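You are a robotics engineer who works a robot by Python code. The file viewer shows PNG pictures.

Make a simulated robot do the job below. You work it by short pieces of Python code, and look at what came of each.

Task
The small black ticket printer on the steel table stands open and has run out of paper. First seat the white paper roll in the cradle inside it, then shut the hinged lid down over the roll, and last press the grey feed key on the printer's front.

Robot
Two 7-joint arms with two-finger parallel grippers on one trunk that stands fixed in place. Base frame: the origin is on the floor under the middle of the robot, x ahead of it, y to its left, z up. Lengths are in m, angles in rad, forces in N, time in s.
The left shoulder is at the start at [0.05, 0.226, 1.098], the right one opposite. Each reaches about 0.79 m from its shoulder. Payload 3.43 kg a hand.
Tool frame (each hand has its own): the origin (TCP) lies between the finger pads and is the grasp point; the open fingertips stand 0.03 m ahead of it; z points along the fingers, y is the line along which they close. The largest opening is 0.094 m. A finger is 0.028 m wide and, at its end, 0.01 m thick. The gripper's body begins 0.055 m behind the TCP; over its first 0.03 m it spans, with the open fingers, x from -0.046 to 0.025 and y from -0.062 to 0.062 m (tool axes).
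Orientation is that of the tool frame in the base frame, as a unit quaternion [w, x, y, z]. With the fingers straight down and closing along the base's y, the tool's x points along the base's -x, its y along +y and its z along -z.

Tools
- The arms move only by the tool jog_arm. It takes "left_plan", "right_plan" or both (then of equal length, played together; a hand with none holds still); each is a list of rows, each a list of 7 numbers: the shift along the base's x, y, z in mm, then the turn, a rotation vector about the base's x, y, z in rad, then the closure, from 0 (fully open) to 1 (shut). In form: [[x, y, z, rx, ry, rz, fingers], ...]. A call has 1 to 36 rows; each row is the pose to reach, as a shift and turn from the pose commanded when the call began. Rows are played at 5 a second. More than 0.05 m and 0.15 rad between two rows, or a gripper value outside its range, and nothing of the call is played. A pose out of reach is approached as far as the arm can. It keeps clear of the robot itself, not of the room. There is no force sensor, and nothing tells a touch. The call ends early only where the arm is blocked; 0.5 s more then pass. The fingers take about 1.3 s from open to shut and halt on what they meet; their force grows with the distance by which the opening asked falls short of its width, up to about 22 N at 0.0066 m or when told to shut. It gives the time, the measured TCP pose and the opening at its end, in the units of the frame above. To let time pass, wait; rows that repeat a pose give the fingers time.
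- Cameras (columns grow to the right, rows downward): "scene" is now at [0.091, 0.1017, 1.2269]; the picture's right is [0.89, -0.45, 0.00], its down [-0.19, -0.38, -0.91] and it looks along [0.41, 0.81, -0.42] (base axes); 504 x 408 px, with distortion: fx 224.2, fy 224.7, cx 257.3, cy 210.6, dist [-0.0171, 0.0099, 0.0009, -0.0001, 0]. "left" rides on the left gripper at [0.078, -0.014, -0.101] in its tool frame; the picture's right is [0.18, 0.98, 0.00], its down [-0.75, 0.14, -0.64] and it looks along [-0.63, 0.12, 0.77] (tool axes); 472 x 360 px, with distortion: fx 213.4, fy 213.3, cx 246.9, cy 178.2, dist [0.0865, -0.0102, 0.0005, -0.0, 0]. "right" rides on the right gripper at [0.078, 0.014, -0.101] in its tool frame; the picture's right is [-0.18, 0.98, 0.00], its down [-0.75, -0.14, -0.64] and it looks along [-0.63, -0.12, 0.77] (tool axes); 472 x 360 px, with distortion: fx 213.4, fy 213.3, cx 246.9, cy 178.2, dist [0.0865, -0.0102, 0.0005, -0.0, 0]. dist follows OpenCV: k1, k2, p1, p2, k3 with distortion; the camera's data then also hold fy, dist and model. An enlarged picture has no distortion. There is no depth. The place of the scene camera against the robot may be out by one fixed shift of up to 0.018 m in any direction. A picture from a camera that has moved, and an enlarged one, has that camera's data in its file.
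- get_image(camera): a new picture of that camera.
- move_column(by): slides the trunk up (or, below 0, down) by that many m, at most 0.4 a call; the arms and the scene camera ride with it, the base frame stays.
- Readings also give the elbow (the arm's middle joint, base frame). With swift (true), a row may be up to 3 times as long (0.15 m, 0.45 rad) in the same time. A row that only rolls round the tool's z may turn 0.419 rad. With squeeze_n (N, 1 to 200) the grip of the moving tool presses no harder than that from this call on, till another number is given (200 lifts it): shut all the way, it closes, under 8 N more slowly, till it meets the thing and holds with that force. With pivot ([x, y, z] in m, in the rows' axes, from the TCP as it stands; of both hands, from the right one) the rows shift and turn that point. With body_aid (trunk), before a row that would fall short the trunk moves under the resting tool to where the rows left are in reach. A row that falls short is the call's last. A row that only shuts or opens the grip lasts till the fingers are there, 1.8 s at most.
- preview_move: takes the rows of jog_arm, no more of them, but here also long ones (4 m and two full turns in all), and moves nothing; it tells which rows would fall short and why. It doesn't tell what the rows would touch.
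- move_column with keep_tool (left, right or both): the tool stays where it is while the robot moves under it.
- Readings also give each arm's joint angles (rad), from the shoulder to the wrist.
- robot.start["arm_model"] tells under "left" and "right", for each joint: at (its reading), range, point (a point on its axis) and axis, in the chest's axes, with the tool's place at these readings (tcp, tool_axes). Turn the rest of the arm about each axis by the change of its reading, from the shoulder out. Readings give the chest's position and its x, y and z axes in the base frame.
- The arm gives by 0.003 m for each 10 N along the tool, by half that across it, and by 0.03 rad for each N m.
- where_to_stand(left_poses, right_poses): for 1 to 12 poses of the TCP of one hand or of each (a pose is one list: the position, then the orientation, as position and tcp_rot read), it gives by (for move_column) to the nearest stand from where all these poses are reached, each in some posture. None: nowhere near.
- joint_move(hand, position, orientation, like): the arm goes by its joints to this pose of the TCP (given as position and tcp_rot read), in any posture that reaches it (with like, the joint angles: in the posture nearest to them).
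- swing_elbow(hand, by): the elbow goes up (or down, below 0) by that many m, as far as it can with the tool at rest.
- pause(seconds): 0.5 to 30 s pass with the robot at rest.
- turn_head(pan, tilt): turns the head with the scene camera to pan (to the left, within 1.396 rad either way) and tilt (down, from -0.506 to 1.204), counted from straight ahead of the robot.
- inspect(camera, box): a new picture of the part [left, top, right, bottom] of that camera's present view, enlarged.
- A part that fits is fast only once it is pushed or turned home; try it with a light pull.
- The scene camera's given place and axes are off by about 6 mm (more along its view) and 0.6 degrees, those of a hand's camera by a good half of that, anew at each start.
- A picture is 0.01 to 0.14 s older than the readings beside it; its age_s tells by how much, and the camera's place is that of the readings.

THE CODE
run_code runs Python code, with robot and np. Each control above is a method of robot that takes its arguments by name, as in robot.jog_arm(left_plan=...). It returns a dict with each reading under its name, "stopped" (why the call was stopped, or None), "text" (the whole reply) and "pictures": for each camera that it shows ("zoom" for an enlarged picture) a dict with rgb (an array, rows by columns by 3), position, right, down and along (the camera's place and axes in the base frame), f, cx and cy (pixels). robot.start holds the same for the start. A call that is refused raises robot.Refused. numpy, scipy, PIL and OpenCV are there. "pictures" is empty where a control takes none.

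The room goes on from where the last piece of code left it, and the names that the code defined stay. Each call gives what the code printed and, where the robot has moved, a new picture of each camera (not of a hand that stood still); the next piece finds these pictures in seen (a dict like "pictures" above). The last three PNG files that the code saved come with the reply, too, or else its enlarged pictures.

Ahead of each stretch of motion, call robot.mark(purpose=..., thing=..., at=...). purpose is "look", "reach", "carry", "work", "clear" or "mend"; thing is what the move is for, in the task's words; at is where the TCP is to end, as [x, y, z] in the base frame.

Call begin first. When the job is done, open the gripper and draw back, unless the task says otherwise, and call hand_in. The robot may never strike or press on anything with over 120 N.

Request:
begin()

```text
The code runs in /workdir/runs/start0.
time: 0.0
left_position: [0.292, 0.3652, 1.2101]
left_tcp_rot: [0.0, 0.0, 1.0, 0.0]
left_gripper_width: 0.0944
left_joint angles: [0.173, 2.236, 0.377, 1.763, 2.375, -1.897, 0.405]
left_elbow: [0.035, 0.4596, 1.2905]
right_position: [0.2823, 0.0223, 1.2479]
right_tcp_rot: [0.0, -0.001, 1.0, 0.0]
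right_gripper_width: 0.094
right_joint angles: [2.285, 0.105, -1.22, 1.408, -0.86, 2.011, -1.541]
right_elbow: [0.2747, -0.2383, 1.3022]
trunk travel left (down, up): [-0.125, 0.142]
chest position: [0.0007, 0.0002, 1.0979]
chest axes: [[1.0, 0.0004, 0.0], [-0.0004, 1.0, 0.0], [0.0, 0.0, 1.0]]
head pan, tilt: [1.105, 0.438]
at 0 s; pictures: scene, right, left
```

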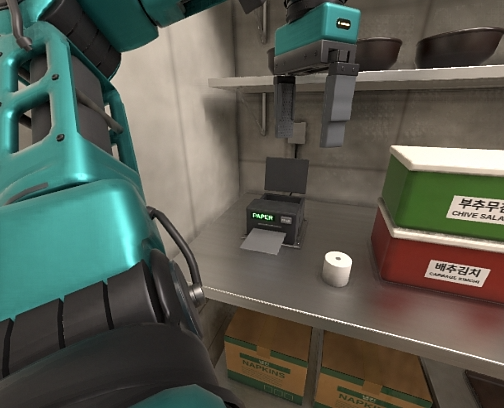

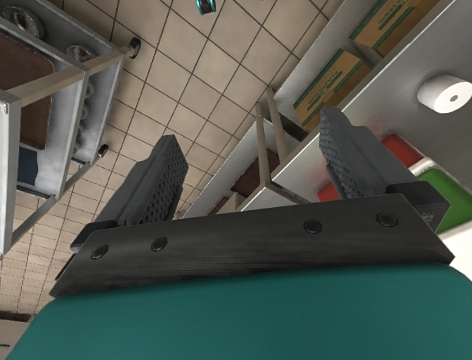

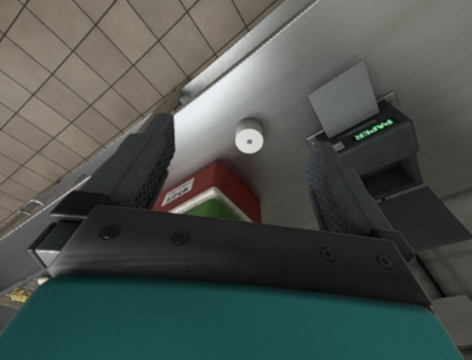

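```python
import json
from PIL import Image
print(robot.start.keys())
for k,v in robot.start['pictures'].items():
    print(k,{a:(b if a!='rgb' else b.shape) for a,b in v.items()})
print(robot.start['arm_model'])
z1=robot.inspect(camera='scene',box=[225,145,365,295])
print(z1['text'])
print({a:(b if a!='rgb' else b.shape) for a,b in z1['pictures']['zoom'].items()})
z2=robot.inspect(camera='left',box=[295,45,472,255])
z3=robot.inspect(camera='left',box=[215,100,285,170])
```

```text
dict_keys(['stopped', 'text', 'time', 'left_position', 'left_tcp_rot', 'left_gripper_width', 'left_joint angles', 'left_elbow', 'right_position', 'right_tcp_rot', 'right_gripper_width', 'right_joint angles', 'right_elbow', 'trunk travel left (down, up)', 'chest position', 'chest axes', 'head pan, tilt', 'pictures', 'arm_model'])
scene {'position': array([0.091 , 0.1017, 1.2269]), 'right': array([ 0.8937, -0.4487,  0.    ]), 'down': array([-0.1901, -0.3786, -0.9058]), 'along': array([ 0.4065,  0.8095, -0.4237]), 'f': 224.2, 'cx': 257.3, 'cy': 210.6, 'fy': 224.7, 'dist': array([-0.0171,  0.0099,  0.0009, -0.0001,  0.    ]), 'model': 'radial', 'age_s': 0.054, 'rgb': (408, 504, 3)}
right {'position': array([0.2071, 0.0355, 1.3503]), 'right': array([0.1836, 0.983 , 0.0012]), 'down': array([ 0.7537, -0.1416,  0.6418]), 'along': array([ 0.631 , -0.1169, -0.7669]), 'f': 213.4, 'cx': 246.9, 'cy': 178.2, 'fy': 213.3, 'dist': array([ 0.0865, -0.0102,  0.0005, -0.    ,  0.    ]), 'model': 'radial', 'age_s': 0.051, 'rgb': (360, 472, 3)}
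left {'position': array([0.2135, 0.3498, 1.3104]), 'right': array([-1.830e-01,  9.831e-01,  3.000e-04]), 'down': array([0.754 , 0.1401, 0.6417]), 'along': array([ 0.6309,  0.1176, -0.767 ]), 'f': 213.4, 'cx': 246.9, 'cy': 178.2, 'fy': 213.3, 'dist': array([ 0.0865, -0.0102,  0.0005, -0.    ,  0.    ]), 'model': 'radial', 'age_s': 0.039, 'rgb': (360, 472, 3)}
{'left': {'at': [0.17349, 2.23612, 0.37682, 1.76331, 2.37539, -1.89752, 0.40509], 'range': [[-1.15192, 2.96706], [-0.40143, 2.56563], [-2.56563, 2.56563], [0.03491, 2.51327], [-2.86234, 2.86234], [-2.00713, 2.00713], [-3.00197, 3.00197]], 'point': [[0.05, 0.1612, 0.0], [0.05, 0.2256, 0.0], [0.0403, 0.2973, 0.0554], [0.0349, 0.4601, 0.1936], [0.118, 0.4395, 0.2375], [0.292, 0.3649, 0.3017], [0.292, 0.3648, 0.2467]], 'axis': [[0.0, -1.0, 0.0], [0.985, 0.0, 0.1727], [0.1066, -0.7867, -0.6081], [0.4887, 0.574, -0.657], [-0.8703, 0.3734, -0.3212], [-0.3944, -0.9189, 0.0004], [0.0, 0.0005, 1.0]], 'slides': [False, False, False, False, False, False, False], 'tcp': [0.292, 0.3648, 0.1117], 'tool_axes': [[-1.0, 0.0003, 0.0], [0.0003, 1.0, -0.0005], [0.0, -0.0005, -1.0]]}, 'right': {'at': [2.28411, 0.10559, -1.21964, 1.40866, -0.86097, 2.00992, -1.54113], 'range': [[-1.15192, 2.96706], [-0.40143, 2.56563], [-2.56563, 2.56563], [0.03491, 2.51327], [-2.86234, 2.86234], [-2.00713, 2.00713], [-3.00197, 3.00197]], 'point': [[0.05, -0.1612, 0.0], [0.05, -0.2256, 0.0], [0.1185, -0.2352, 0.0593], [0.2755, -0.2389, 0.2042], [0.2883, -0.1589, 0.256], [0.2829, 0.0219, 0.3411], [0.2829, 0.0219, 0.2861]], 'axis': [[0.0, -1.0, 0.0], [0.6543, 0.0, -0.7562], [0.752, -0.1053, 0.6506], [-0.6418, -0.3421, 0.6864], [-0.0269, 0.9045, 0.4257], [-0.9996, -0.0297, 0.0], [0.0, 0.0005, -1.0]], 'slides': [False, False, False, False, False, False, False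], 'tcp': [0.2829, 0.022, 0.1511], 'tool_axes': [[-1.0, 0.0, 0.0], [0.0, 1.0, 0.0005], [0.0, 0.0005, -1.0]]}}
2.72 times; it has an f, cx and cy of its own
{'position': array([0.091 , 0.1017, 1.2269]), 'right': array([ 0.8937, -0.4487,  0.    ]), 'down': array([-0.1901, -0.3786, -0.9058]), 'along': array([ 0.4065,  0.8095, -0.4237]), 'f': 608.8, 'cx': 148.9, 'cy': 178.7, 'age_s': 0.054, 'rgb': (408, 504, 3)}
at 0 s; pictures: 002_zoom.png, 003_zoom.png, 004_zoom.png
```

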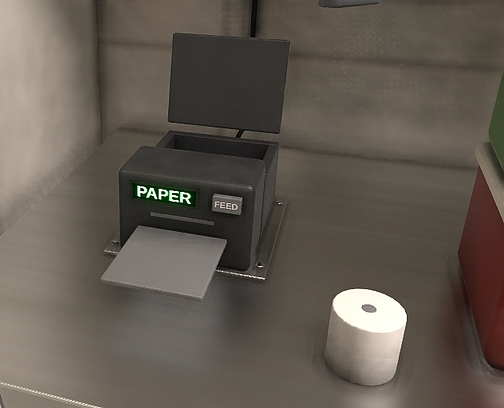

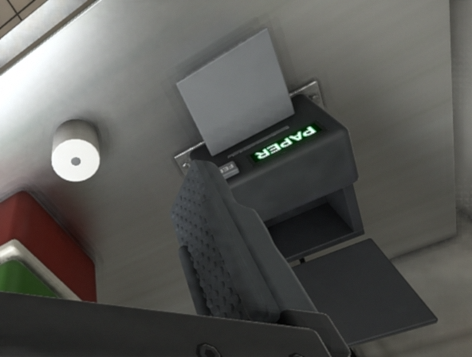

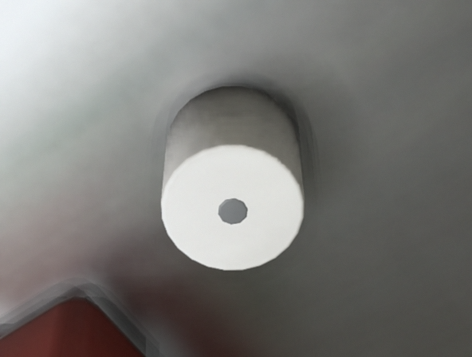

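```python
Z={}
def zoom(name,cam,box,save=True,scale=2):
    r=robot.inspect(camera=cam,box=box)
    p=r['pictures']['zoom']; Z[name]=p
    if save:
        im=Image.fromarray(p['rgb']); im=im.resize((im.width*scale,im.height*scale),Image.LANCZOS); im.save(name+'.png')
    print(name,r['text'],{a:(np.round(b,4).tolist() if a!='rgb' else b.shape) for a,b in p.items()})
    return p
zoom('s_pr','scene',[230,185,320,258])
zoom('l_pr','left',[320,95,440,215])
zoom('s_lid','scene',[245,150,325,215])
```

```text
s_pr 5.59 times; it has an f, cx and cy of its own {'position': [0.091, 0.1017, 1.2269], 'right': [0.8937, -0.4487, 0.0], 'down': [-0.1901, -0.3786, -0.9058], 'along': [0.4065, 0.8095, -0.4237], 'f': 1252.9, 'cx': 152.7, 'cy': 143.2, 'age_s': 0.054, 'rgb': (408, 504, 3)}
l_pr 3.03 times; it has an f, cx and cy of its own {'position': [0.2135, 0.3498, 1.3104], 'right': [-0.183, 0.9831, 0.0003], 'down': [0.754, 0.1401, 0.6417], 'along': [0.6309, 0.1176, -0.767], 'f': 646.4, 'cx': -148.9, 'cy': 247.0, 'age_s': 0.039, 'rgb': (357, 472, 3)}
s_lid 6.27 times; it has an f, cx and cy of its own {'position': [0.091, 0.1017, 1.2269], 'right': [0.8937, -0.4487, 0.0], 'down': [-0.1901, -0.3786, -0.9058], 'along': [0.4065, 0.8095, -0.4237], 'f': 1406.5, 'cx': 77.5, 'cy': 380.5, 'age_s': 0.054, 'rgb': (408, 504, 3)}
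at 0 s; pictures: s_pr.png, l_pr.png, s_lid.png
```

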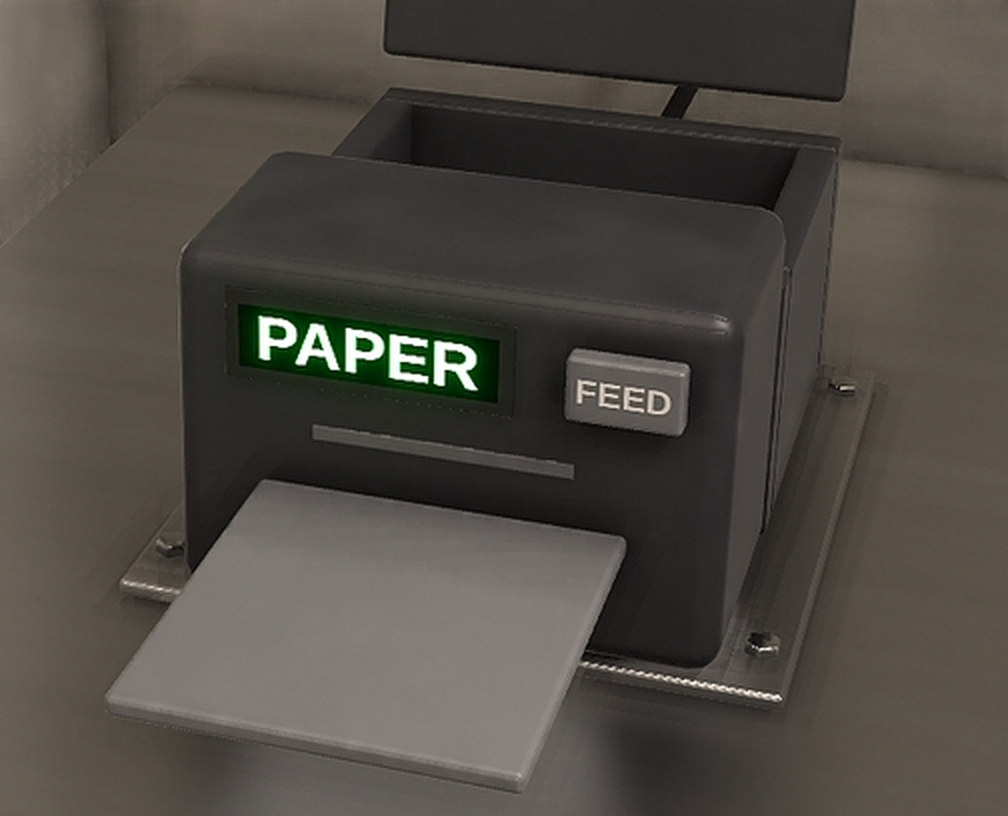

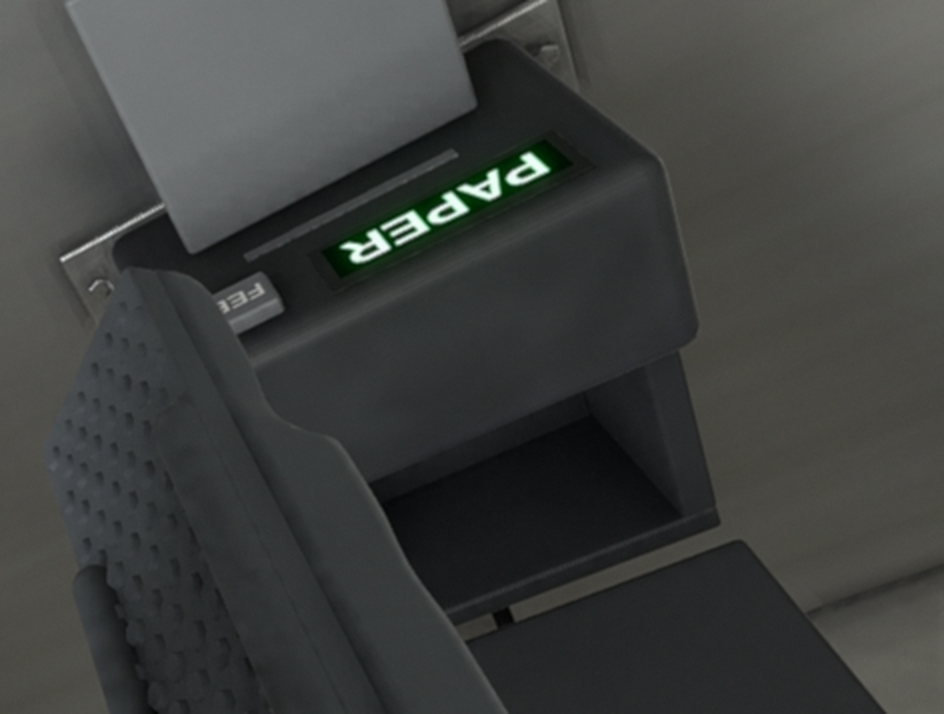

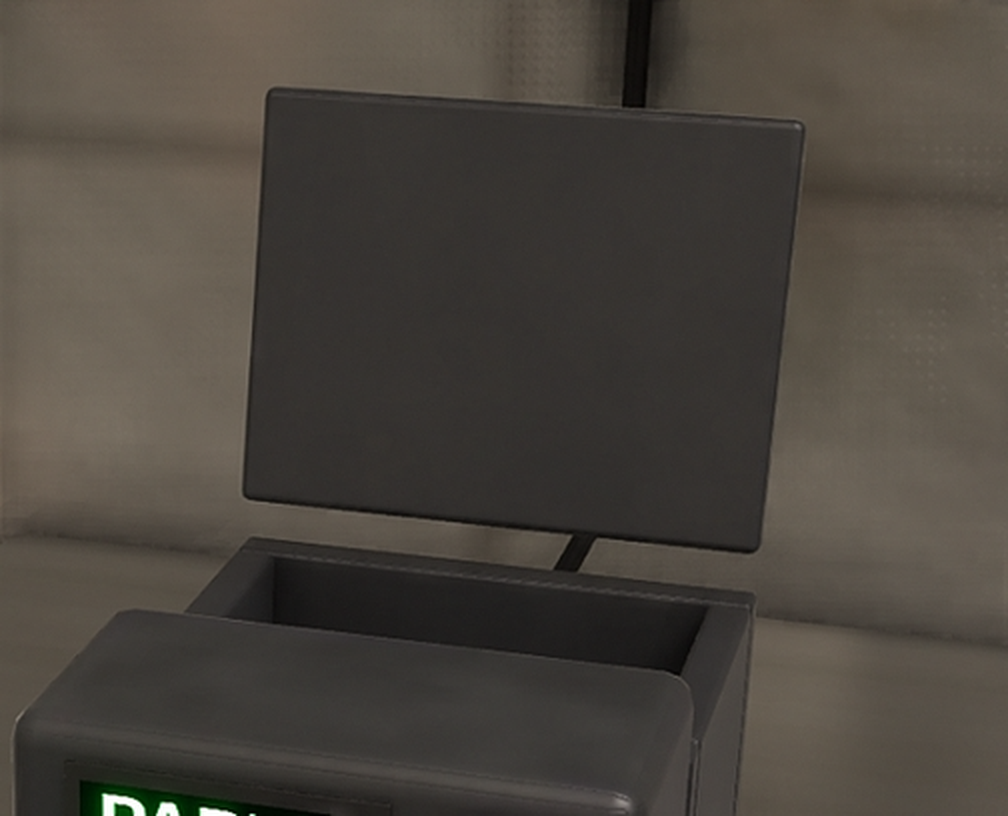

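```python
zoom('s_roll','scene',[300,235,380,300])
zoom('l_lid','left',[360,165,472,270])
zoom('l_tray','left',[295,50,415,160])
```

```text
s_roll 6.25 times; it has an f, cx and cy of its own {'position': [0.091, 0.1017, 1.2269], 'right': [0.8937, -0.4487, 0.0], 'down': [-0.1901, -0.3786, -0.9058], 'along': [0.4065, 0.8095, -0.4237], 'f': 1401.5, 'cx': -267.2, 'cy': -151.9, 'age_s': 0.054, 'rgb': (408, 504, 3)}
l_lid 3.52 times; it has an f, cx and cy of its own {'position': [0.2135, 0.3498, 1.3104], 'right': [-0.183, 0.9831, 0.0003], 'down': [0.754, 0.1401, 0.6417], 'along': [0.6309, 0.1176, -0.767], 'f': 750.6, 'cx': -324.7, 'cy': 45.4, 'age_s': 0.039, 'rgb': (357, 472, 3)}
l_tray 3.34 times; it has an f, cx and cy of its own {'position': [0.2135, 0.3498, 1.3104], 'right': [-0.183, 0.9831, 0.0003], 'down': [0.754, 0.1401, 0.6417], 'along': [0.6309, 0.1176, -0.767], 'f': 712.5, 'cx': -110.3, 'cy': 415.3, 'age_s': 0.039, 'rgb': (357, 472, 3)}
at 0 s; pictures: s_roll.png, l_lid.png, l_tray.png
```

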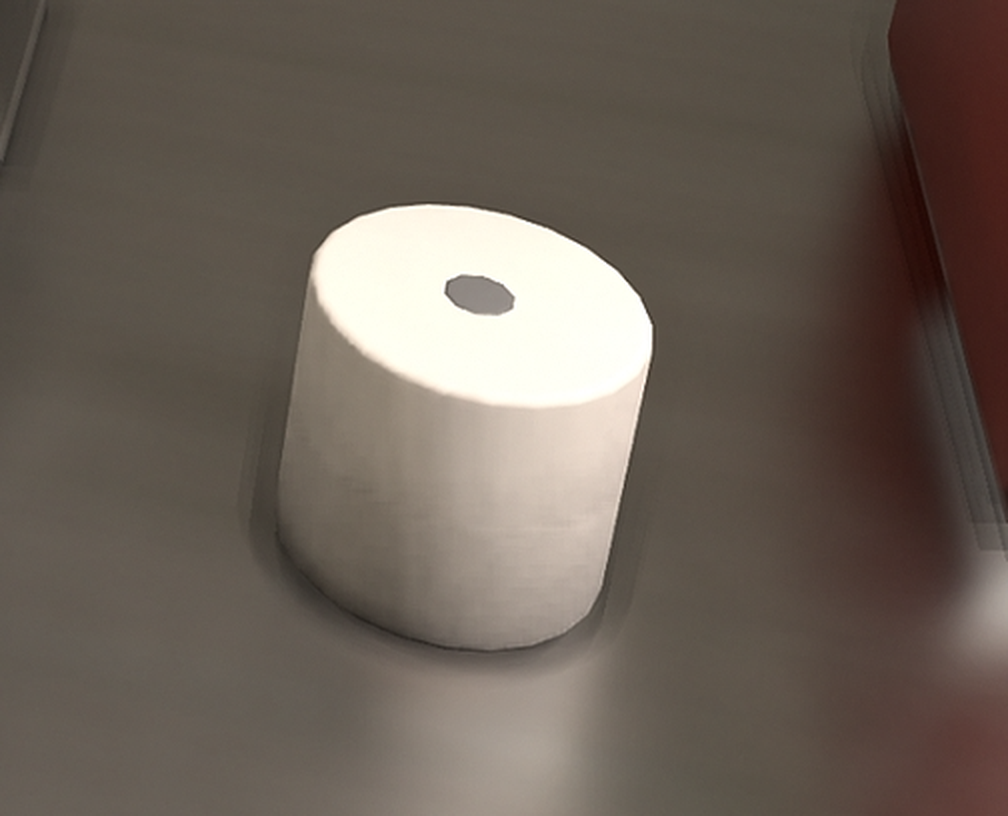

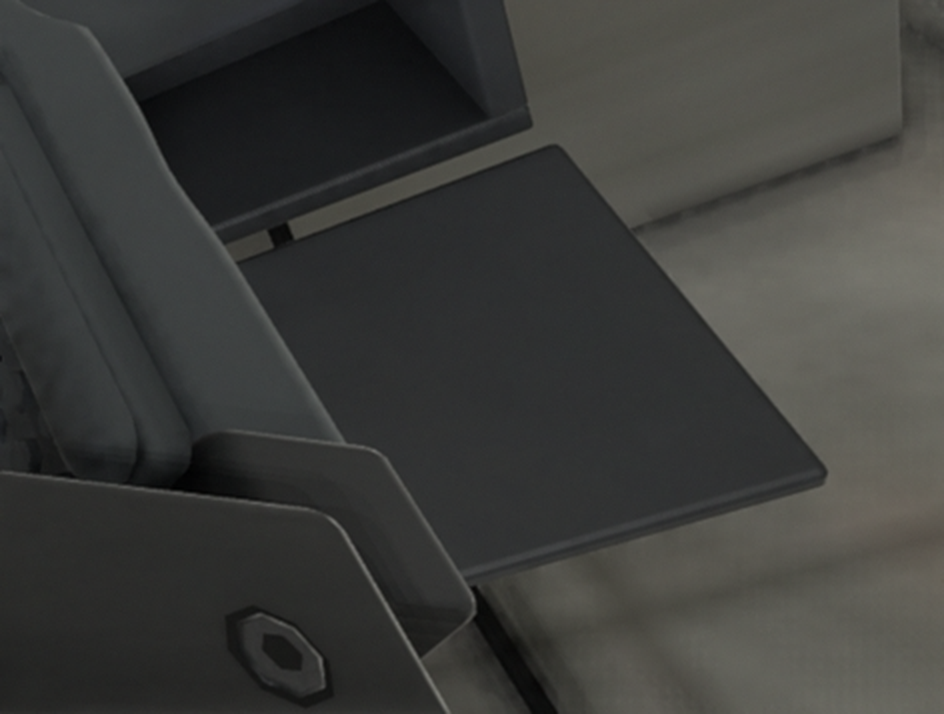

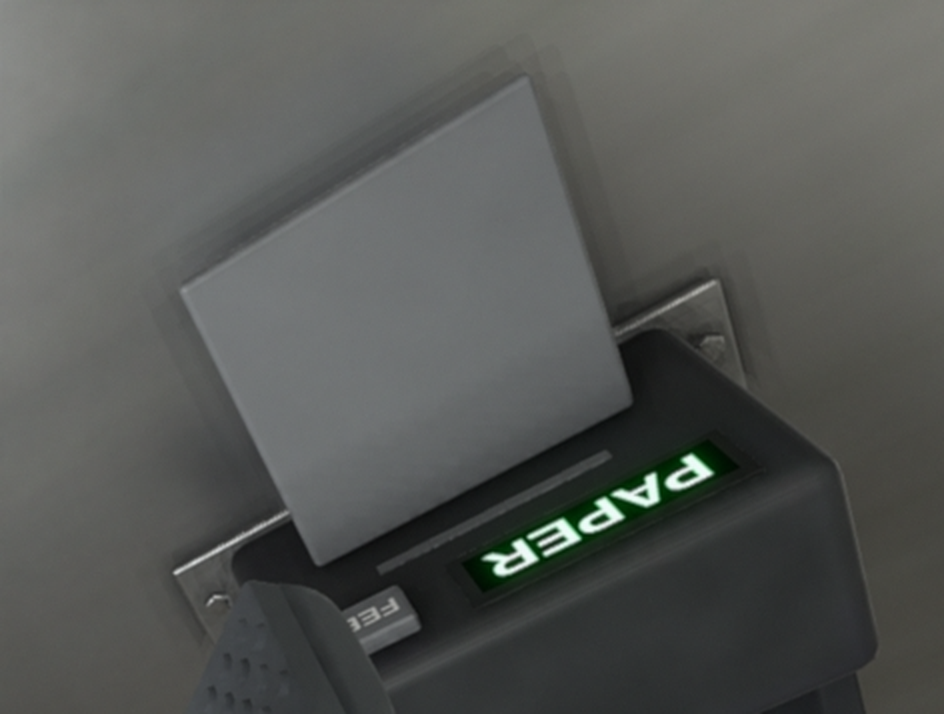

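```python
zoom('l_roll','left',[215,105,285,165])
zoom('r_roll','right',[402,60,472,125])
zoom('s_all','scene',[160,30,504,340])
```

```text
l_roll 6.01 times; it has an f, cx and cy of its own {'position': [0.2135, 0.3498, 1.3104], 'right': [-0.183, 0.9831, 0.0003], 'down': [0.754, 0.1401, 0.6417], 'along': [0.6309, 0.1176, -0.767], 'f': 1283.6, 'cx': 217.5, 'cy': 436.3, 'age_s': 0.039, 'rgb': (357, 472, 3)}
r_roll 5.74 times; it has an f, cx and cy of its own {'position': [0.2071, 0.0355, 1.3503], 'right': [0.1836, 0.983, 0.0012], 'down': [0.7537, -0.1416, 0.6418], 'along': [0.631, -0.1169, -0.7669], 'f': 1224.6, 'cx': -784.3, 'cy': 641.3, 'age_s': 0.051, 'rgb': (357, 472, 3)}
s_all 1.31 times; it has an f, cx and cy of its own {'position': [0.091, 0.1017, 1.2269], 'right': [0.8937, -0.4487, 0.0], 'down': [-0.1901, -0.3786, -0.9058], 'along': [0.4065, 0.8095, -0.4237], 'f': 293.8, 'cx': 159.7, 'cy': 238.3, 'age_s': 0.054, 'rgb': (408, 504, 3)}
at 0 s; pictures: l_roll.png, r_roll.png, s_all.png
```

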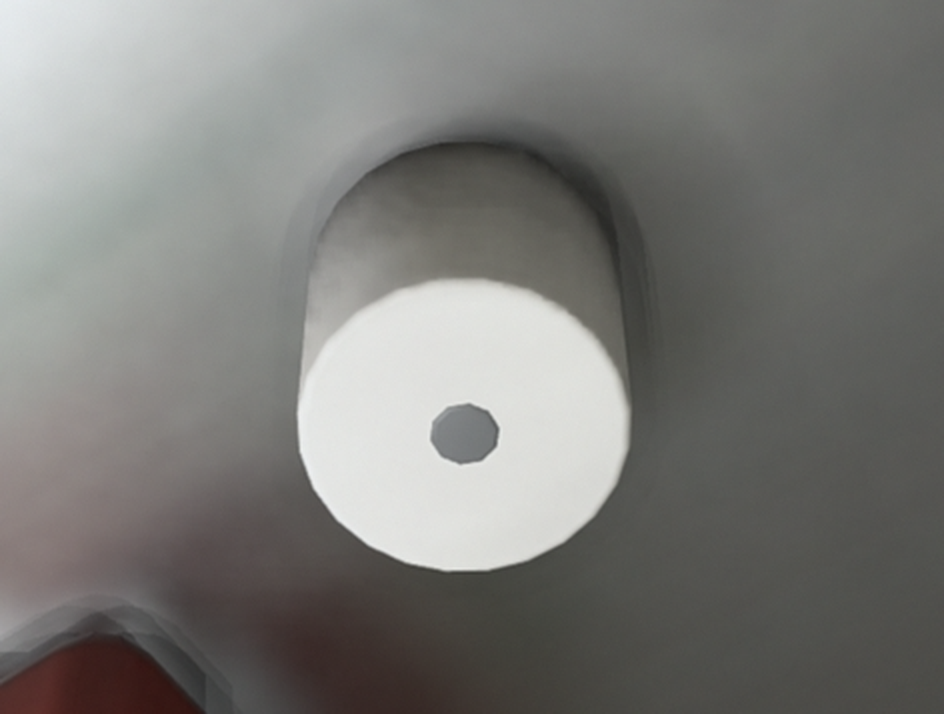

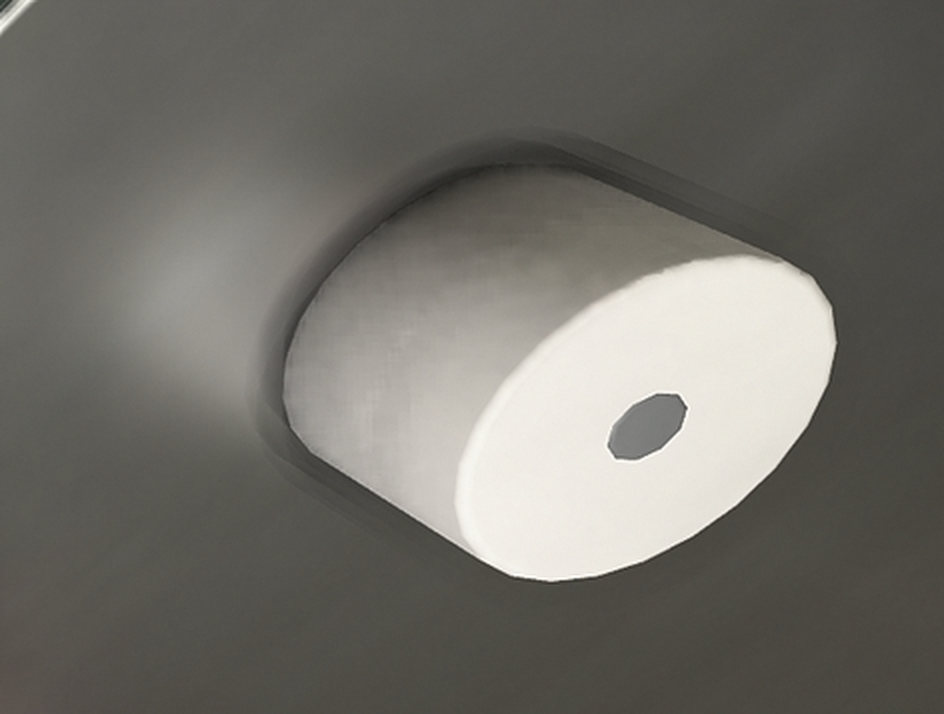

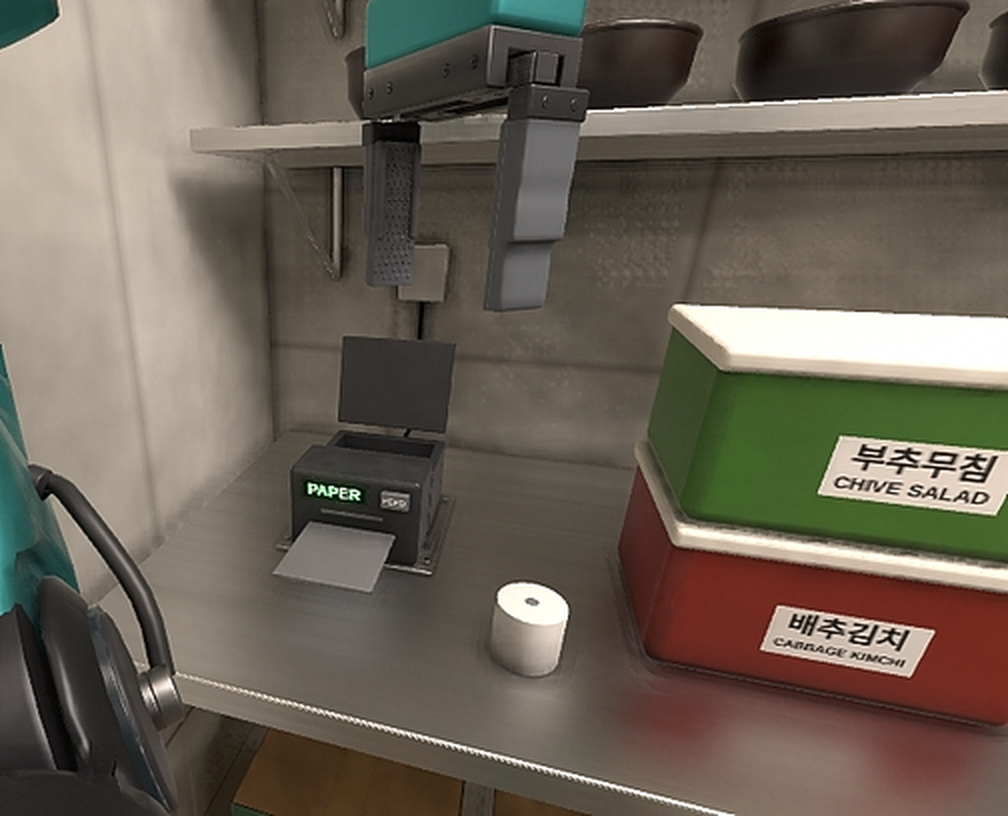

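```python
np.set_printoptions(precision=4,suppress=True,linewidth=150)
def ray(name,u,v,s=2):
    p=Z[name]
    u=(u+0.5)/s-0.5; v=(v+0.5)/s-0.5
    d=p['along']+p['right']*(u-p['cx'])/p['f']+p['down']*(v-p['cy'])/p['f']
    return np.array(p['position'],float),d/np.linalg.norm(d)
def tri(obs):
    A=np.zeros((3,3));b=np.zeros(3);R=[ray(*o) for o in obs]
    for o,d in R:
        M=np.eye(3)-np.outer(d,d);A+=M;b+=M@o
    x=np.linalg.solve(A,b)
    return x,[round(float(np.linalg.norm(np.cross(x-o,d))*1000),1) for o,d in R]
def onz(name,u,v,z):
    o,d=ray(name,u,v); return o+d*(z-o[2])/d[2]
pts={
'rolltop':[('s_roll',480,295),('l_roll',465,434),('r_roll',647,426)],
'rolltop_lr':[('l_roll',465,434),('r_roll',647,426)],
'rolltop_ls':[('l_roll',465,434),('s_roll',480,295)],
'trayFL':[('s_pr',105,698),('l_tray',527,76)],
'trayFR':[('s_pr',523,779),('l_tray',182,291)],
'trayBL':[('s_pr',264,480),('l_tray',632,402)],
'trayBR':[('s_pr',626,538),('l_tray',319,565)],
'plateFL':[('s_pr',121,582),('l_tray',716,281)],
'plateFR':[('s_pr',782,697),('l_tray',175,572)],
'slotL':[('s_pr',313,432),('l_tray',610,455)],
'slotR':[('s_pr',574,471),('l_tray',379,569)],
'dispTL':[('s_pr',239,305),('l_tray',741,466)],
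'dispBR':[('s_pr',498,402),('l_tray',462,562)],
'wellBL':[('s_pr',412,105),('l_pr',682,516)],
'bodyBL':[('s_pr',391,88),('l_pr',720,522)],
'lidBL':[('s_lid',244,497),('l_lid',557,145)],
'lidTL':[('s_lid',268,90),('l_lid',827,476)],
'keyTL':[('s_pr',568,357),('l_tray',414,614)],
'keyBL':[('s_pr',566,417),('l_tray',395,585)],
'blockBL':[('s_pr',272,154),('l_pr',697,338)],
}
P={}
for k,o in pts.items():
    P[k],e=tri(o);print(k,P[k],e)
```

```text
rolltop [0.4435 0.3966 0.9104] [4.2, 2.1, 3.0]
rolltop_lr [0.4411 0.3974 0.9135] [1.1, 1.1]
rolltop_ls [0.4467 0.397  0.9057] [2.6, 2.6]
trayFL [0.2663 0.5594 0.8934] [2.0, 2.0]
trayFR [0.3373 0.4903 0.8919] [2.5, 2.5]
trayBL [0.3442 0.6374 0.8922] [2.8, 2.8]
trayBR [0.4146 0.5672 0.8922] [2.8, 2.8]
plateFL [0.3153 0.6708 0.8496] [2.4, 2.4]
plateFR [0.4469 0.5385 0.8504] [2.9, 2.9]
slotL [0.3555 0.6295 0.908 ] [2.4, 2.4]
slotR [0.4042 0.5774 0.9096] [2.8, 2.8]
dispTL [0.3395 0.6416 0.944 ] [2.6, 2.6]
dispBR [0.3891 0.5913 0.9268] [2.7, 2.7]
wellBL [0.4714 0.7863 0.9278] [2.6, 2.6]
bodyBL [0.4712 0.8016 0.9287] [3.1, 3.1]
lidBL [0.468  0.7992 0.9431] [2.5, 2.5]
lidTL [0.4846 0.8174 1.0586] [1.9, 1.9]
keyTL [0.3993 0.5745 0.945 ] [2.3, 2.3]
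keyBL [0.3995 0.5744 0.9279] [2.4, 2.4]
blockBL [0.3838 0.7111 0.9534] [1.9, 1.9]
at 0 s; pictures: none, as the robot has not moved
```

```python
def enh(name,lo,hi,scale=2,out=None):
    a=Z[name]['rgb'].astype(float); a=np.clip((a-lo)/(hi-lo),0,1)*255
    im=Image.fromarray(a.astype(np.uint8)); im=im.resize((im.width*scale,im.height*scale),Image.LANCZOS); im.save((out or name+'_e')+'.png')
zoom('l_well','left',[352,150,424,204],save=False); enh('l_well',15,90)
zoom('s_well','scene',[245,178,315,220],save=False); enh('s_well',15,100)
```

```text
l_well 6.75 times; it has an f, cx and cy of its own {'position': [0.2135, 0.3498, 1.3104], 'right': [-0.183, 0.9831, 0.0003], 'down': [0.754, 0.1401, 0.6417], 'along': [0.6309, 0.1176, -0.767], 'f': 1439.7, 'cx': -680.4, 'cy': 186.6, 'age_s': 0.039, 'rgb': (357, 472, 3)}
s_well 7.19 times; it has an f, cx and cy of its own {'position': [0.091, 0.1017, 1.2269], 'right': [0.8937, -0.4487, 0.0], 'down': [-0.1901, -0.3786, -0.9058], 'along': [0.4065, 0.8095, -0.4237], 'f': 1612.6, 'cx': 88.4, 'cy': 287.5, 'age_s': 0.054, 'rgb': (408, 504, 3)}
at 0 s; pictures: l_well_e.png, s_well_e.png
```

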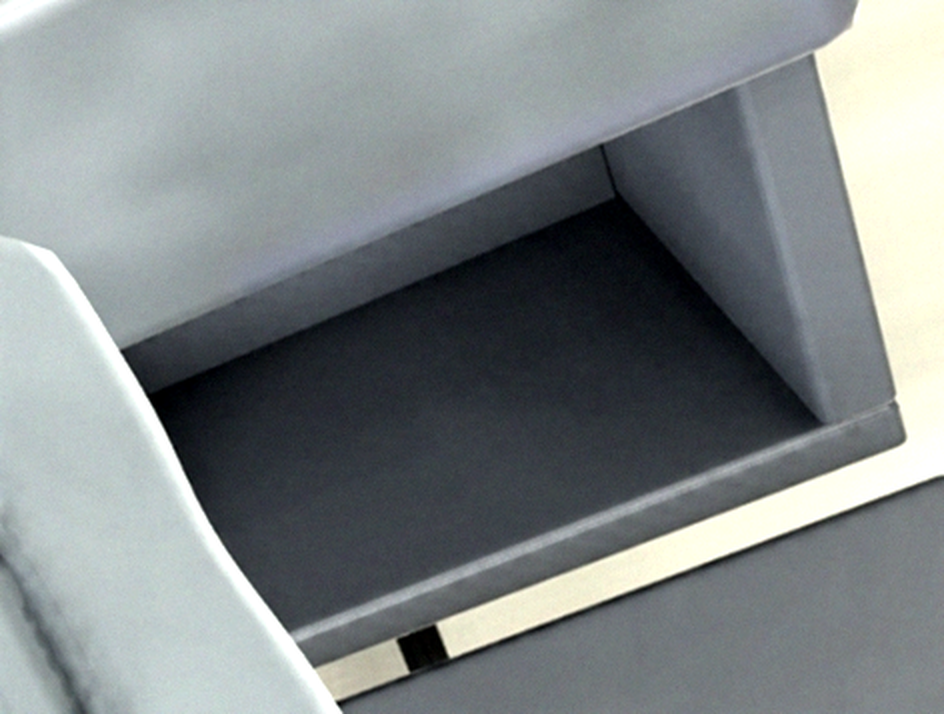

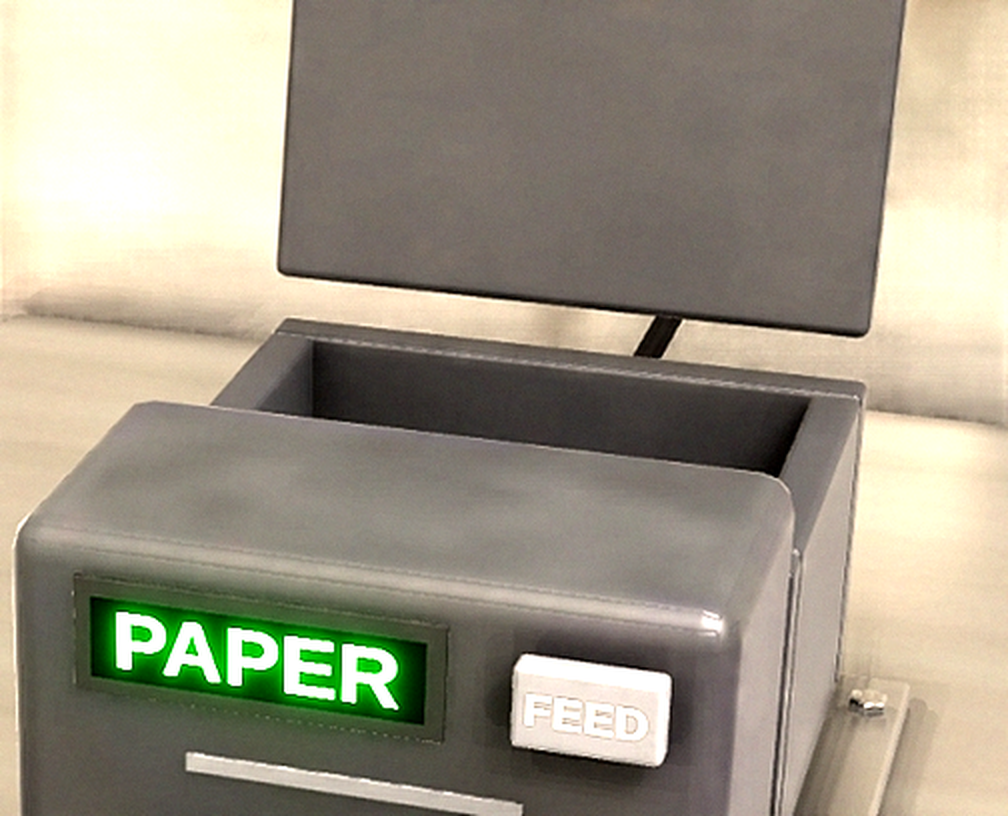

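```python
from scipy.optimize import least_squares
from scipy.spatial.transform import Rotation as Rot
import cv2
def projc(p,X,dp=np.zeros(3),dr=np.zeros(3),s=2):
    Rm=Rot.from_rotvec(dr).as_matrix()
    r,d,a=Rm@p['right'],Rm@p['down'],Rm@p['along']
    q=np.asarray(X)-(p['position']+dp)
    u=p['cx']+p['f']*(q@r)/(q@a); v=p['cy']+p['f']*(q@d)/(q@a)
    return np.array([(u+0.5)*s-0.5,(v+0.5)*s-0.5]).T
init=dict(x0=0.381,y0=0.605,yaw=-0.785,wt=0.05,nt0=-0.113,nt1=0,zt=0.892,wp=0.093,zp=0.85,Lp=0.2,ws=0.036,zs=0.909,ww=0.064,nwb=0.192,zw=0.928,wb=0.075,nb=0.2,zf=0.86,
 wl=0.075,nl0=0.2,zl0=0.943,nl1=0.224,zl1=1.058,rx=0.443,ry=0.397,rz=0.91,ku0=0.034,ku1=0.06,kn=-0.008,kz0=0.928,kz1=0.945,du0=-0.055,du1=0.015,dz0=0.927,dz1=0.944,dn=0.0,sn=0.0)
names=list(init)
def W(m,u,n,z):
    c,s=np.cos(m['yaw']),np.sin(m['yaw'])
    return np.array([m['x0']+c*u-s*n,m['y0']+s*u+c*n,z])
OBS=[
(lambda m:np.array([m['rx'],m['ry'],m['rz']]),[('s_roll',480,295),('l_roll',465,434),('r_roll',647,426)]),
(lambda m:W(m,-m['wt'],m['nt0'],m['zt']),pts['trayFL']),
(lambda m:W(m,m['wt'],m['nt0'],m['zt']),pts['trayFR']),
(lambda m:W(m,-m['wt'],m['nt1'],m['zt']),pts['trayBL']),
(lambda m:W(m,m['wt'],m['nt1'],m['zt']),pts['trayBR']),
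(lambda m:W(m,-m['wp'],0,m['zp']),pts['plateFL']),
(lambda m:W(m,m['wp'],0,m['zp']),pts['plateFR']),
(lambda m:W(m,m['wp'],m['Lp'],m['zp']),[('s_well',909,683)]),
(lambda m:W(m,-m['ws'],m['sn'],m['zs']),pts['slotL']),
(lambda m:W(m,m['ws'],m['sn'],m['zs']),pts['slotR']),
(lambda m:W(m,-m['ww'],m['nwb'],m['zw']),[('s_well',313,340),('l_well',826,423)]),
(lambda m:W(m,m['ww'],m['nwb'],m['zw']),[('s_well',811,398)]),
(lambda m:W(m,-m['wb'],m['nb'],m['zw']),[('s_well',286,318),('l_well',907,441)]),
(lambda m:W(m,m['wb'],m['nb'],m['zw']),[('s_well',867,383)]),
(lambda m:W(m,-m['ww'],m['nwb'],m['zf']),[('l_well',615,196)]),
(lambda m:W(m,-m['wl'],m['nl0'],m['zl0']),[('s_lid',243,498),('l_lid',558,143)]),
(lambda m:W(m,m['wl'],m['nl0'],m['zl0']),[('s_lid',761,554)]),
(lambda m:W(m,-m['wl'],m['nl1'],m['zl1']),[('s_lid',267,91),('l_lid',828,474)]),
(lambda m:W(m,m['wl'],m['nl1'],m['zl1']),[('s_lid',805,126)]),
(lambda m:W(m,m['ku0'],m['kn'],m['kz1']),[('s_pr',567,358),('l_tray',415,614)]),
(lambda m:W(m,m['ku0'],m['kn'],m['kz0']),[('s_pr',565,419),('l_tray',396,584)]),
(lambda m:W(m,m['ku1'],m['kn'],m['kz1']),[('s_pr',686,375)]),
(lambda m:W(m,m['ku1'],m['kn'],m['kz0']),[('s_pr',682,437)]),
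(lambda m:W(m,m['du0'],m['dn'],m['dz1']),pts['dispTL']),
(lambda m:W(m,m['du1'],m['dn'],m['dz0']),pts['dispBR']),
]
def unpack(x):
    m=dict(zip(names,x[:len(names)])); c=x[len(names):].reshape(3,6)
    return m,{'s':c[0],'l':c[1],'r':c[2]}
def res(x):
    m,c=unpack(x); r=[]
    for f,obs in OBS:
        X=f(m)
        for nm,u,v in obs:
            cc=c[nm[0]]
            r+=list((projc(Z[nm],X,cc[:3],cc[3:])-[u,v])/2.0)
    r+=list(c['s'][:3]/0.009)+list(c['s'][3:]/0.007)
    for k in 'lr': r+=list(c[k][:3]/0.002)+list(c[k][3:]/0.004)
    return np.array(r)
sol=least_squares(res,np.r_[[init[k] for k in names],np.zeros(18)],x_scale=0.01)
M,C=unpack(sol.x)
cov=np.linalg.inv(sol.jac.T@sol.jac); sd=np.sqrt(np.diag(cov))
for k,s in zip(names,sd): print(k,round(M[k],4),'+-',round(s,4))
print(C); print(np.round(sol.fun,1))
```

```text
x0 0.3757 +- 0.0032
y0 0.6 +- 0.0058
yaw -0.7853 +- 0.0039
wt 0.0488 +- 0.0008
nt0 -0.1095 +- 0.0021
nt1 -0.0019 +- 0.0011
zt 0.9 +- 0.0062
wp 0.0914 +- 0.0015
zp 0.8595 +- 0.0069
Lp 0.1971 +- 0.0038
ws 0.0347 +- 0.0006
zs 0.9169 +- 0.006
ww 0.0627 +- 0.0011
nwb 0.1861 +- 0.0036
zw 0.9379 +- 0.0059
wb 0.074 +- 0.0013
nb 0.1987 +- 0.0039
zf 0.8712 +- 0.007
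wl 0.0744 +- 0.0013
nl0 0.1926 +- 0.0039
zl0 0.952 +- 0.0057
nl1 0.2137 +- 0.0045
zl1 1.0656 +- 0.0041
rx 0.4404 +- 0.0039
ry 0.397 +- 0.0029
rz 0.9129 +- 0.006
ku0 0.0331 +- 0.0007
ku1 0.0624 +- 0.0011
kn -0.0072 +- 0.0014
kz0 0.9343 +- 0.0057
kz1 0.9513 +- 0.0055
du0 -0.0546 +- 0.001
du1 0.0147 +- 0.0005
dz0 0.9339 +- 0.0058
dz1 0.9512 +- 0.0055
dn -0.0028 +- 0.0014
sn -0.0015 +- 0.0012
{'s': array([-0.0009,  0.0045, -0.0018,  0.0068,  0.0004,  0.0011]), 'l': array([ 0.0007, -0.    ,  0.0006, -0.001 ,  0.0013, -0.0002]), 'r': array([-0.0006, -0.0002, -0.0005, -0.001 ,  0.0016,  0.0008])}
[ 0.1 -0.   0.   0.  -0.  -0.1  0.9  0.5  0.9 -0.2 -0.1 -0.4 -0.4 -0.4 -0.8  0.2  0.1  0.4 -0.6  0.3  0.2  0.5  0.4 -0.1  0.1 -0.4 -0.2  0.3 -0.3
  0.6 -0.3 -0.1  0.2 -0.3 -0.6 -0.8 -0.3  0.2 -0.   1.1  0.3  0.  -1.6  0.6  0.7 -0.9 -0.5  0.4  0.   0.4 -0.2  0.1  1.3 -1.2 -0.1  0.3  0.1  0.3
 -0.9 -0.1  0.7  0.2  0.4 -0.7  0.8 -0.4  0.4  0.1  0.3 -0.3  0.   0.2  0.1 -0.1  0.1 -0.1 -0.  -0.2 -0.4 -0.2 -0.4  0.1 -0.4  0.2 -0.1  0.5 -0.1
  0.5 -0.2  1.   0.1  0.2  0.3 -0.   0.3 -0.2  0.3 -0.  -0.3 -0.1 -0.2 -0.2  0.4  0.2]
at 0 s; pictures: none, as the robot has not moved
```

```python
zoom('s_fing','scene',[265,60,370,155])
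zoom('l_box','left',[140,140,290,235])
zoom('r_box','right',[290,100,472,260])
```

```text
s_fing 4.25 times; it has an f, cx and cy of its own {'position': [0.091, 0.1017, 1.2269], 'right': [0.8937, -0.4487, 0.0], 'down': [-0.1901, -0.3786, -0.9058], 'along': [0.4065, 0.8095, -0.4237], 'f': 951.9, 'cx': -5.9, 'cy': 643.9, 'age_s': 0.054, 'rgb': (408, 504, 3)}
l_box 3.20 times; it has an f, cx and cy of its own {'position': [0.2135, 0.3498, 1.3104], 'right': [-0.183, 0.9831, 0.0003], 'down': [0.754, 0.1401, 0.6417], 'along': [0.6309, 0.1176, -0.767], 'f': 682.1, 'cx': 334.6, 'cy': 149.2, 'age_s': 0.039, 'rgb': (357, 472, 3)}
r_box 2.26 times; it has an f, cx and cy of its own {'position': [0.2071, 0.0355, 1.3503], 'right': [0.1836, 0.983, 0.0012], 'down': [0.7537, -0.1416, 0.6418], 'along': [0.631, -0.1169, -0.7669], 'f': 483.2, 'cx': -47.6, 'cy': 174.7, 'age_s': 0.051, 'rgb': (357, 472, 3)}
at 0 s; pictures: s_fing.png, l_box.png, r_box.png
```

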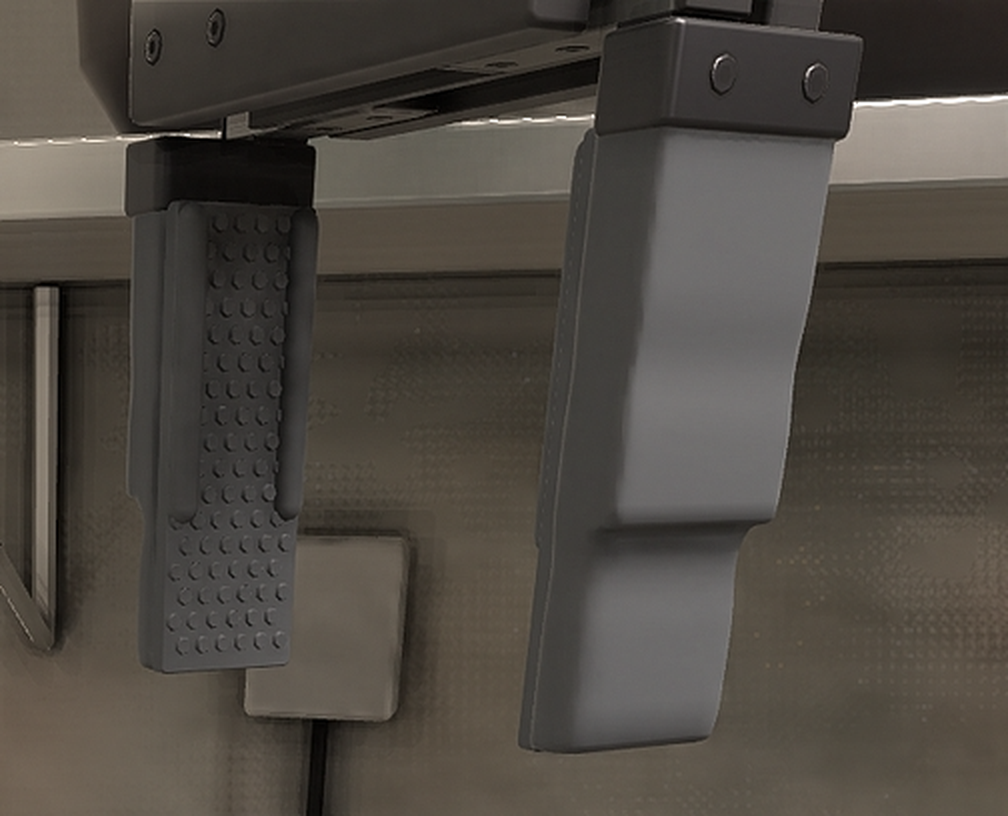

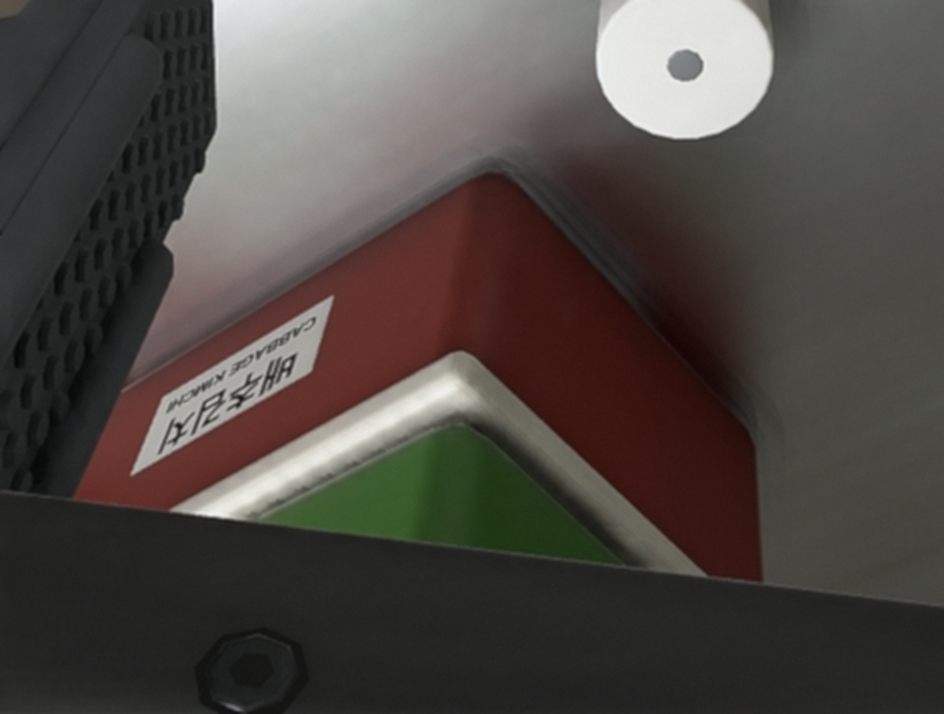

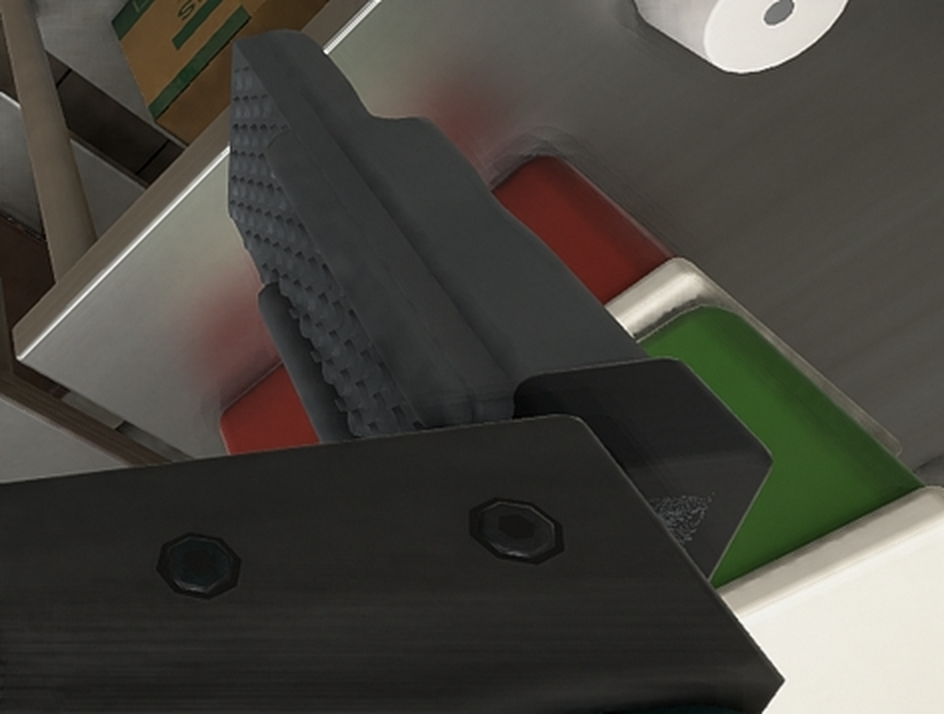

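```python
def q2R(q): return Rot.from_quat([q[1],q[2],q[3],q[0]]).as_matrix()
def R2q(R):
    q=Rot.from_matrix(R).as_quat(); return [q[3],q[0],q[1],q[2]]
p0=np.array(robot.start['left_position']);R0=q2R(robot.start['left_tcp_rot'])
for loc in [(0.013,0.0472,0.03),(-0.013,0.0472,0.03),(0.013,-0.0472,0.03),(0.013,-0.054,0.03),(-0.013,-0.054,0.03)]:
    X=p0+R0@loc; print(loc,projc(Z['s_fing'],X),projc(Z['s_fing'],X,C['s'][:3],C['s'][3:]))
def cray(name,u,v):
    o,d=ray(name,u,v); c=C[name[0]]
    return o+c[:3],Rot.from_rotvec(c[3:]).apply(d)
def ctri(obs):
    A=np.zeros((3,3));b=np.zeros(3);R=[cray(*o) for o in obs]
    for o,d in R:
        Mm=np.eye(3)-np.outer(d,d);A+=Mm;b+=Mm@o
    x=np.linalg.solve(A,b)
    return x,[round(float(np.linalg.norm(np.cross(x-o,d))*1000),1) for o,d in R]
def conz(name,u,v,z):
    o,d=cray(name,u,v); return o+d*(z-o[2])/d[2]
def toP(X):
    c,s=np.cos(M['yaw']),np.sin(M['yaw']); dx,dy=X[0]-M['x0'],X[1]-M['y0']
    return np.array([c*dx+s*dy,-s*dx+c*dy,X[2]])
def conn(name,u,v,n):
    o,d=cray(name,u,v); a=toP(o);b=toP(o+d)-a; return a+b*(n-a[1])/b[1]
print('roll',toP([M['rx'],M['ry'],M['rz']]),'shoulder',toP([0.05,0.2256,1.098]))
print('box corner',toP(conz('l_box',490,172,0.855)),toP(conz('s_all',652,660,0.855)),toP(conz('l_box',755,440,0.855)))
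x,e=ctri([('l_box',457,352),('s_all',680,545),('r_box',682,260)]);print('red lid corner',toP(x),e)
print('green lid corner',conn('s_all',725,365,toP(x)[1]))
print('table edge',toP(conz('s_all',180,677,0.855)),toP(conz('s_all',725,812,0.855)))
print('table back',toP(conz('s_all',290,430,0.855)),toP(conz('s_all',600,470,0.855)),toP(conz('l_lid',900,135,0.855)))
for n in (0.1,0.15,0.2,0.25,0.3,0.4): print('shelf',n,conn('s_all',192,130,n),conn('s_all',192,150,n),conn('s_all',1000,95,n),conn('s_all',1000,120,n))
for n in (0.4,0.45,0.5): print('shelf back',n,conn('s_all',1000,150,n),conn('s_all',600,168,n),conn('s_all',270,165,n))
# roll size
for uv in [(298,430),(631,430),(465,572),(465,278)]:
    X=conz('l_roll',*uv,M['rz']);print('r',np.hypot(X[0]-M['rx'],X[1]-M['ry']))
for z in (0.85,0.855,0.86):
    X=conz('l_roll',465,141,z);Y=conz('s_roll',480,651,z);print(z,np.hypot(X[0]-M['rx'],X[1]-M['ry']),np.hypot(Y[0]-M['rx'],Y[1]-M['ry']))
```

```text
(0.013, 0.0472, 0.03) [145.2931 680.7576] [165.5618 684.9267]
(-0.013, 0.0472, 0.03) [264.1272 672.4173] [285.024  676.3358]
(0.013, -0.0472, 0.03) [486.5774 760.4163] [516.9244 762.1888]
(0.013, -0.054, 0.03) [518.7373 767.9227] [550.1775 769.501 ]
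(-0.013, -0.054, 0.03) [658.5117 753.7776] [690.8101 755.0482]
roll [ 0.1894 -0.0978  0.9129] shoulder [ 0.0344 -0.495   1.098 ]
box corner [ 0.3003 -0.0738  0.855 ] [ 0.2991 -0.0689  0.855 ] [0.2943 0.1175 0.855 ]
red lid corner [ 0.2872 -0.0865  0.9844] [0.8, 2.1, 2.0]
green lid corner [ 0.2846 -0.0865  1.1256]
table edge [-0.0922 -0.2196  0.855 ] [ 0.3207 -0.215   0.855 ]
table back [-0.2242  0.3889  0.855 ] [0.2945 0.3688 0.855 ] [-0.2262  0.3963  0.855 ]
shelf 0.1 [-0.2144  0.1     1.3005] [-0.2164  0.1     1.2816] [0.4656 0.1    1.2989] [0.4717 0.1    1.2826]
shelf 0.15 [-0.2422  0.15    1.3062] [-0.2443  0.15    1.2859] [0.4901 0.15   1.3046] [0.4966 0.15   1.287 ]
shelf 0.2 [-0.2699  0.2     1.312 ] [-0.2722  0.2     1.2903] [0.5145 0.2    1.3102] [0.5215 0.2    1.2914]
shelf 0.25 [-0.2977  0.25    1.3178] [-0.3002  0.25    1.2946] [0.539  0.25   1.3159] [0.5465 0.25   1.2958]
shelf 0.3 [-0.3254  0.3     1.3236] [-0.3281  0.3     1.299 ] [0.5634 0.3    1.3215] [0.5714 0.3    1.3003]
shelf 0.4 [-0.381   0.4     1.3352] [-0.3839  0.4     1.3076] [0.6123 0.4    1.3329] [0.6212 0.4    1.3091]
shelf back 0.4 [0.6322 0.4    1.2798] [0.2223 0.4    1.2701] [-0.2503  0.4     1.2836]
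shelf back 0.45 [0.6577 0.45   1.2827] [0.2263 0.45   1.2725] [-0.2712  0.45    1.2867]
shelf back 0.5 [0.6832 0.5    1.2856] [0.2302 0.5    1.2749] [-0.2921  0.5     1.2898]
r 0.029537571628910107
r 0.029263680950613834
r 0.028937877215095133
r 0.030075561170616324
0.85 0.02657471932831144 0.022772935890531996
0.855 0.028792073284886727 0.027959520913767293
0.86 0.031009628144347465 0.03335002550229704
at 0 s; pictures: none, as the robot has not moved
```

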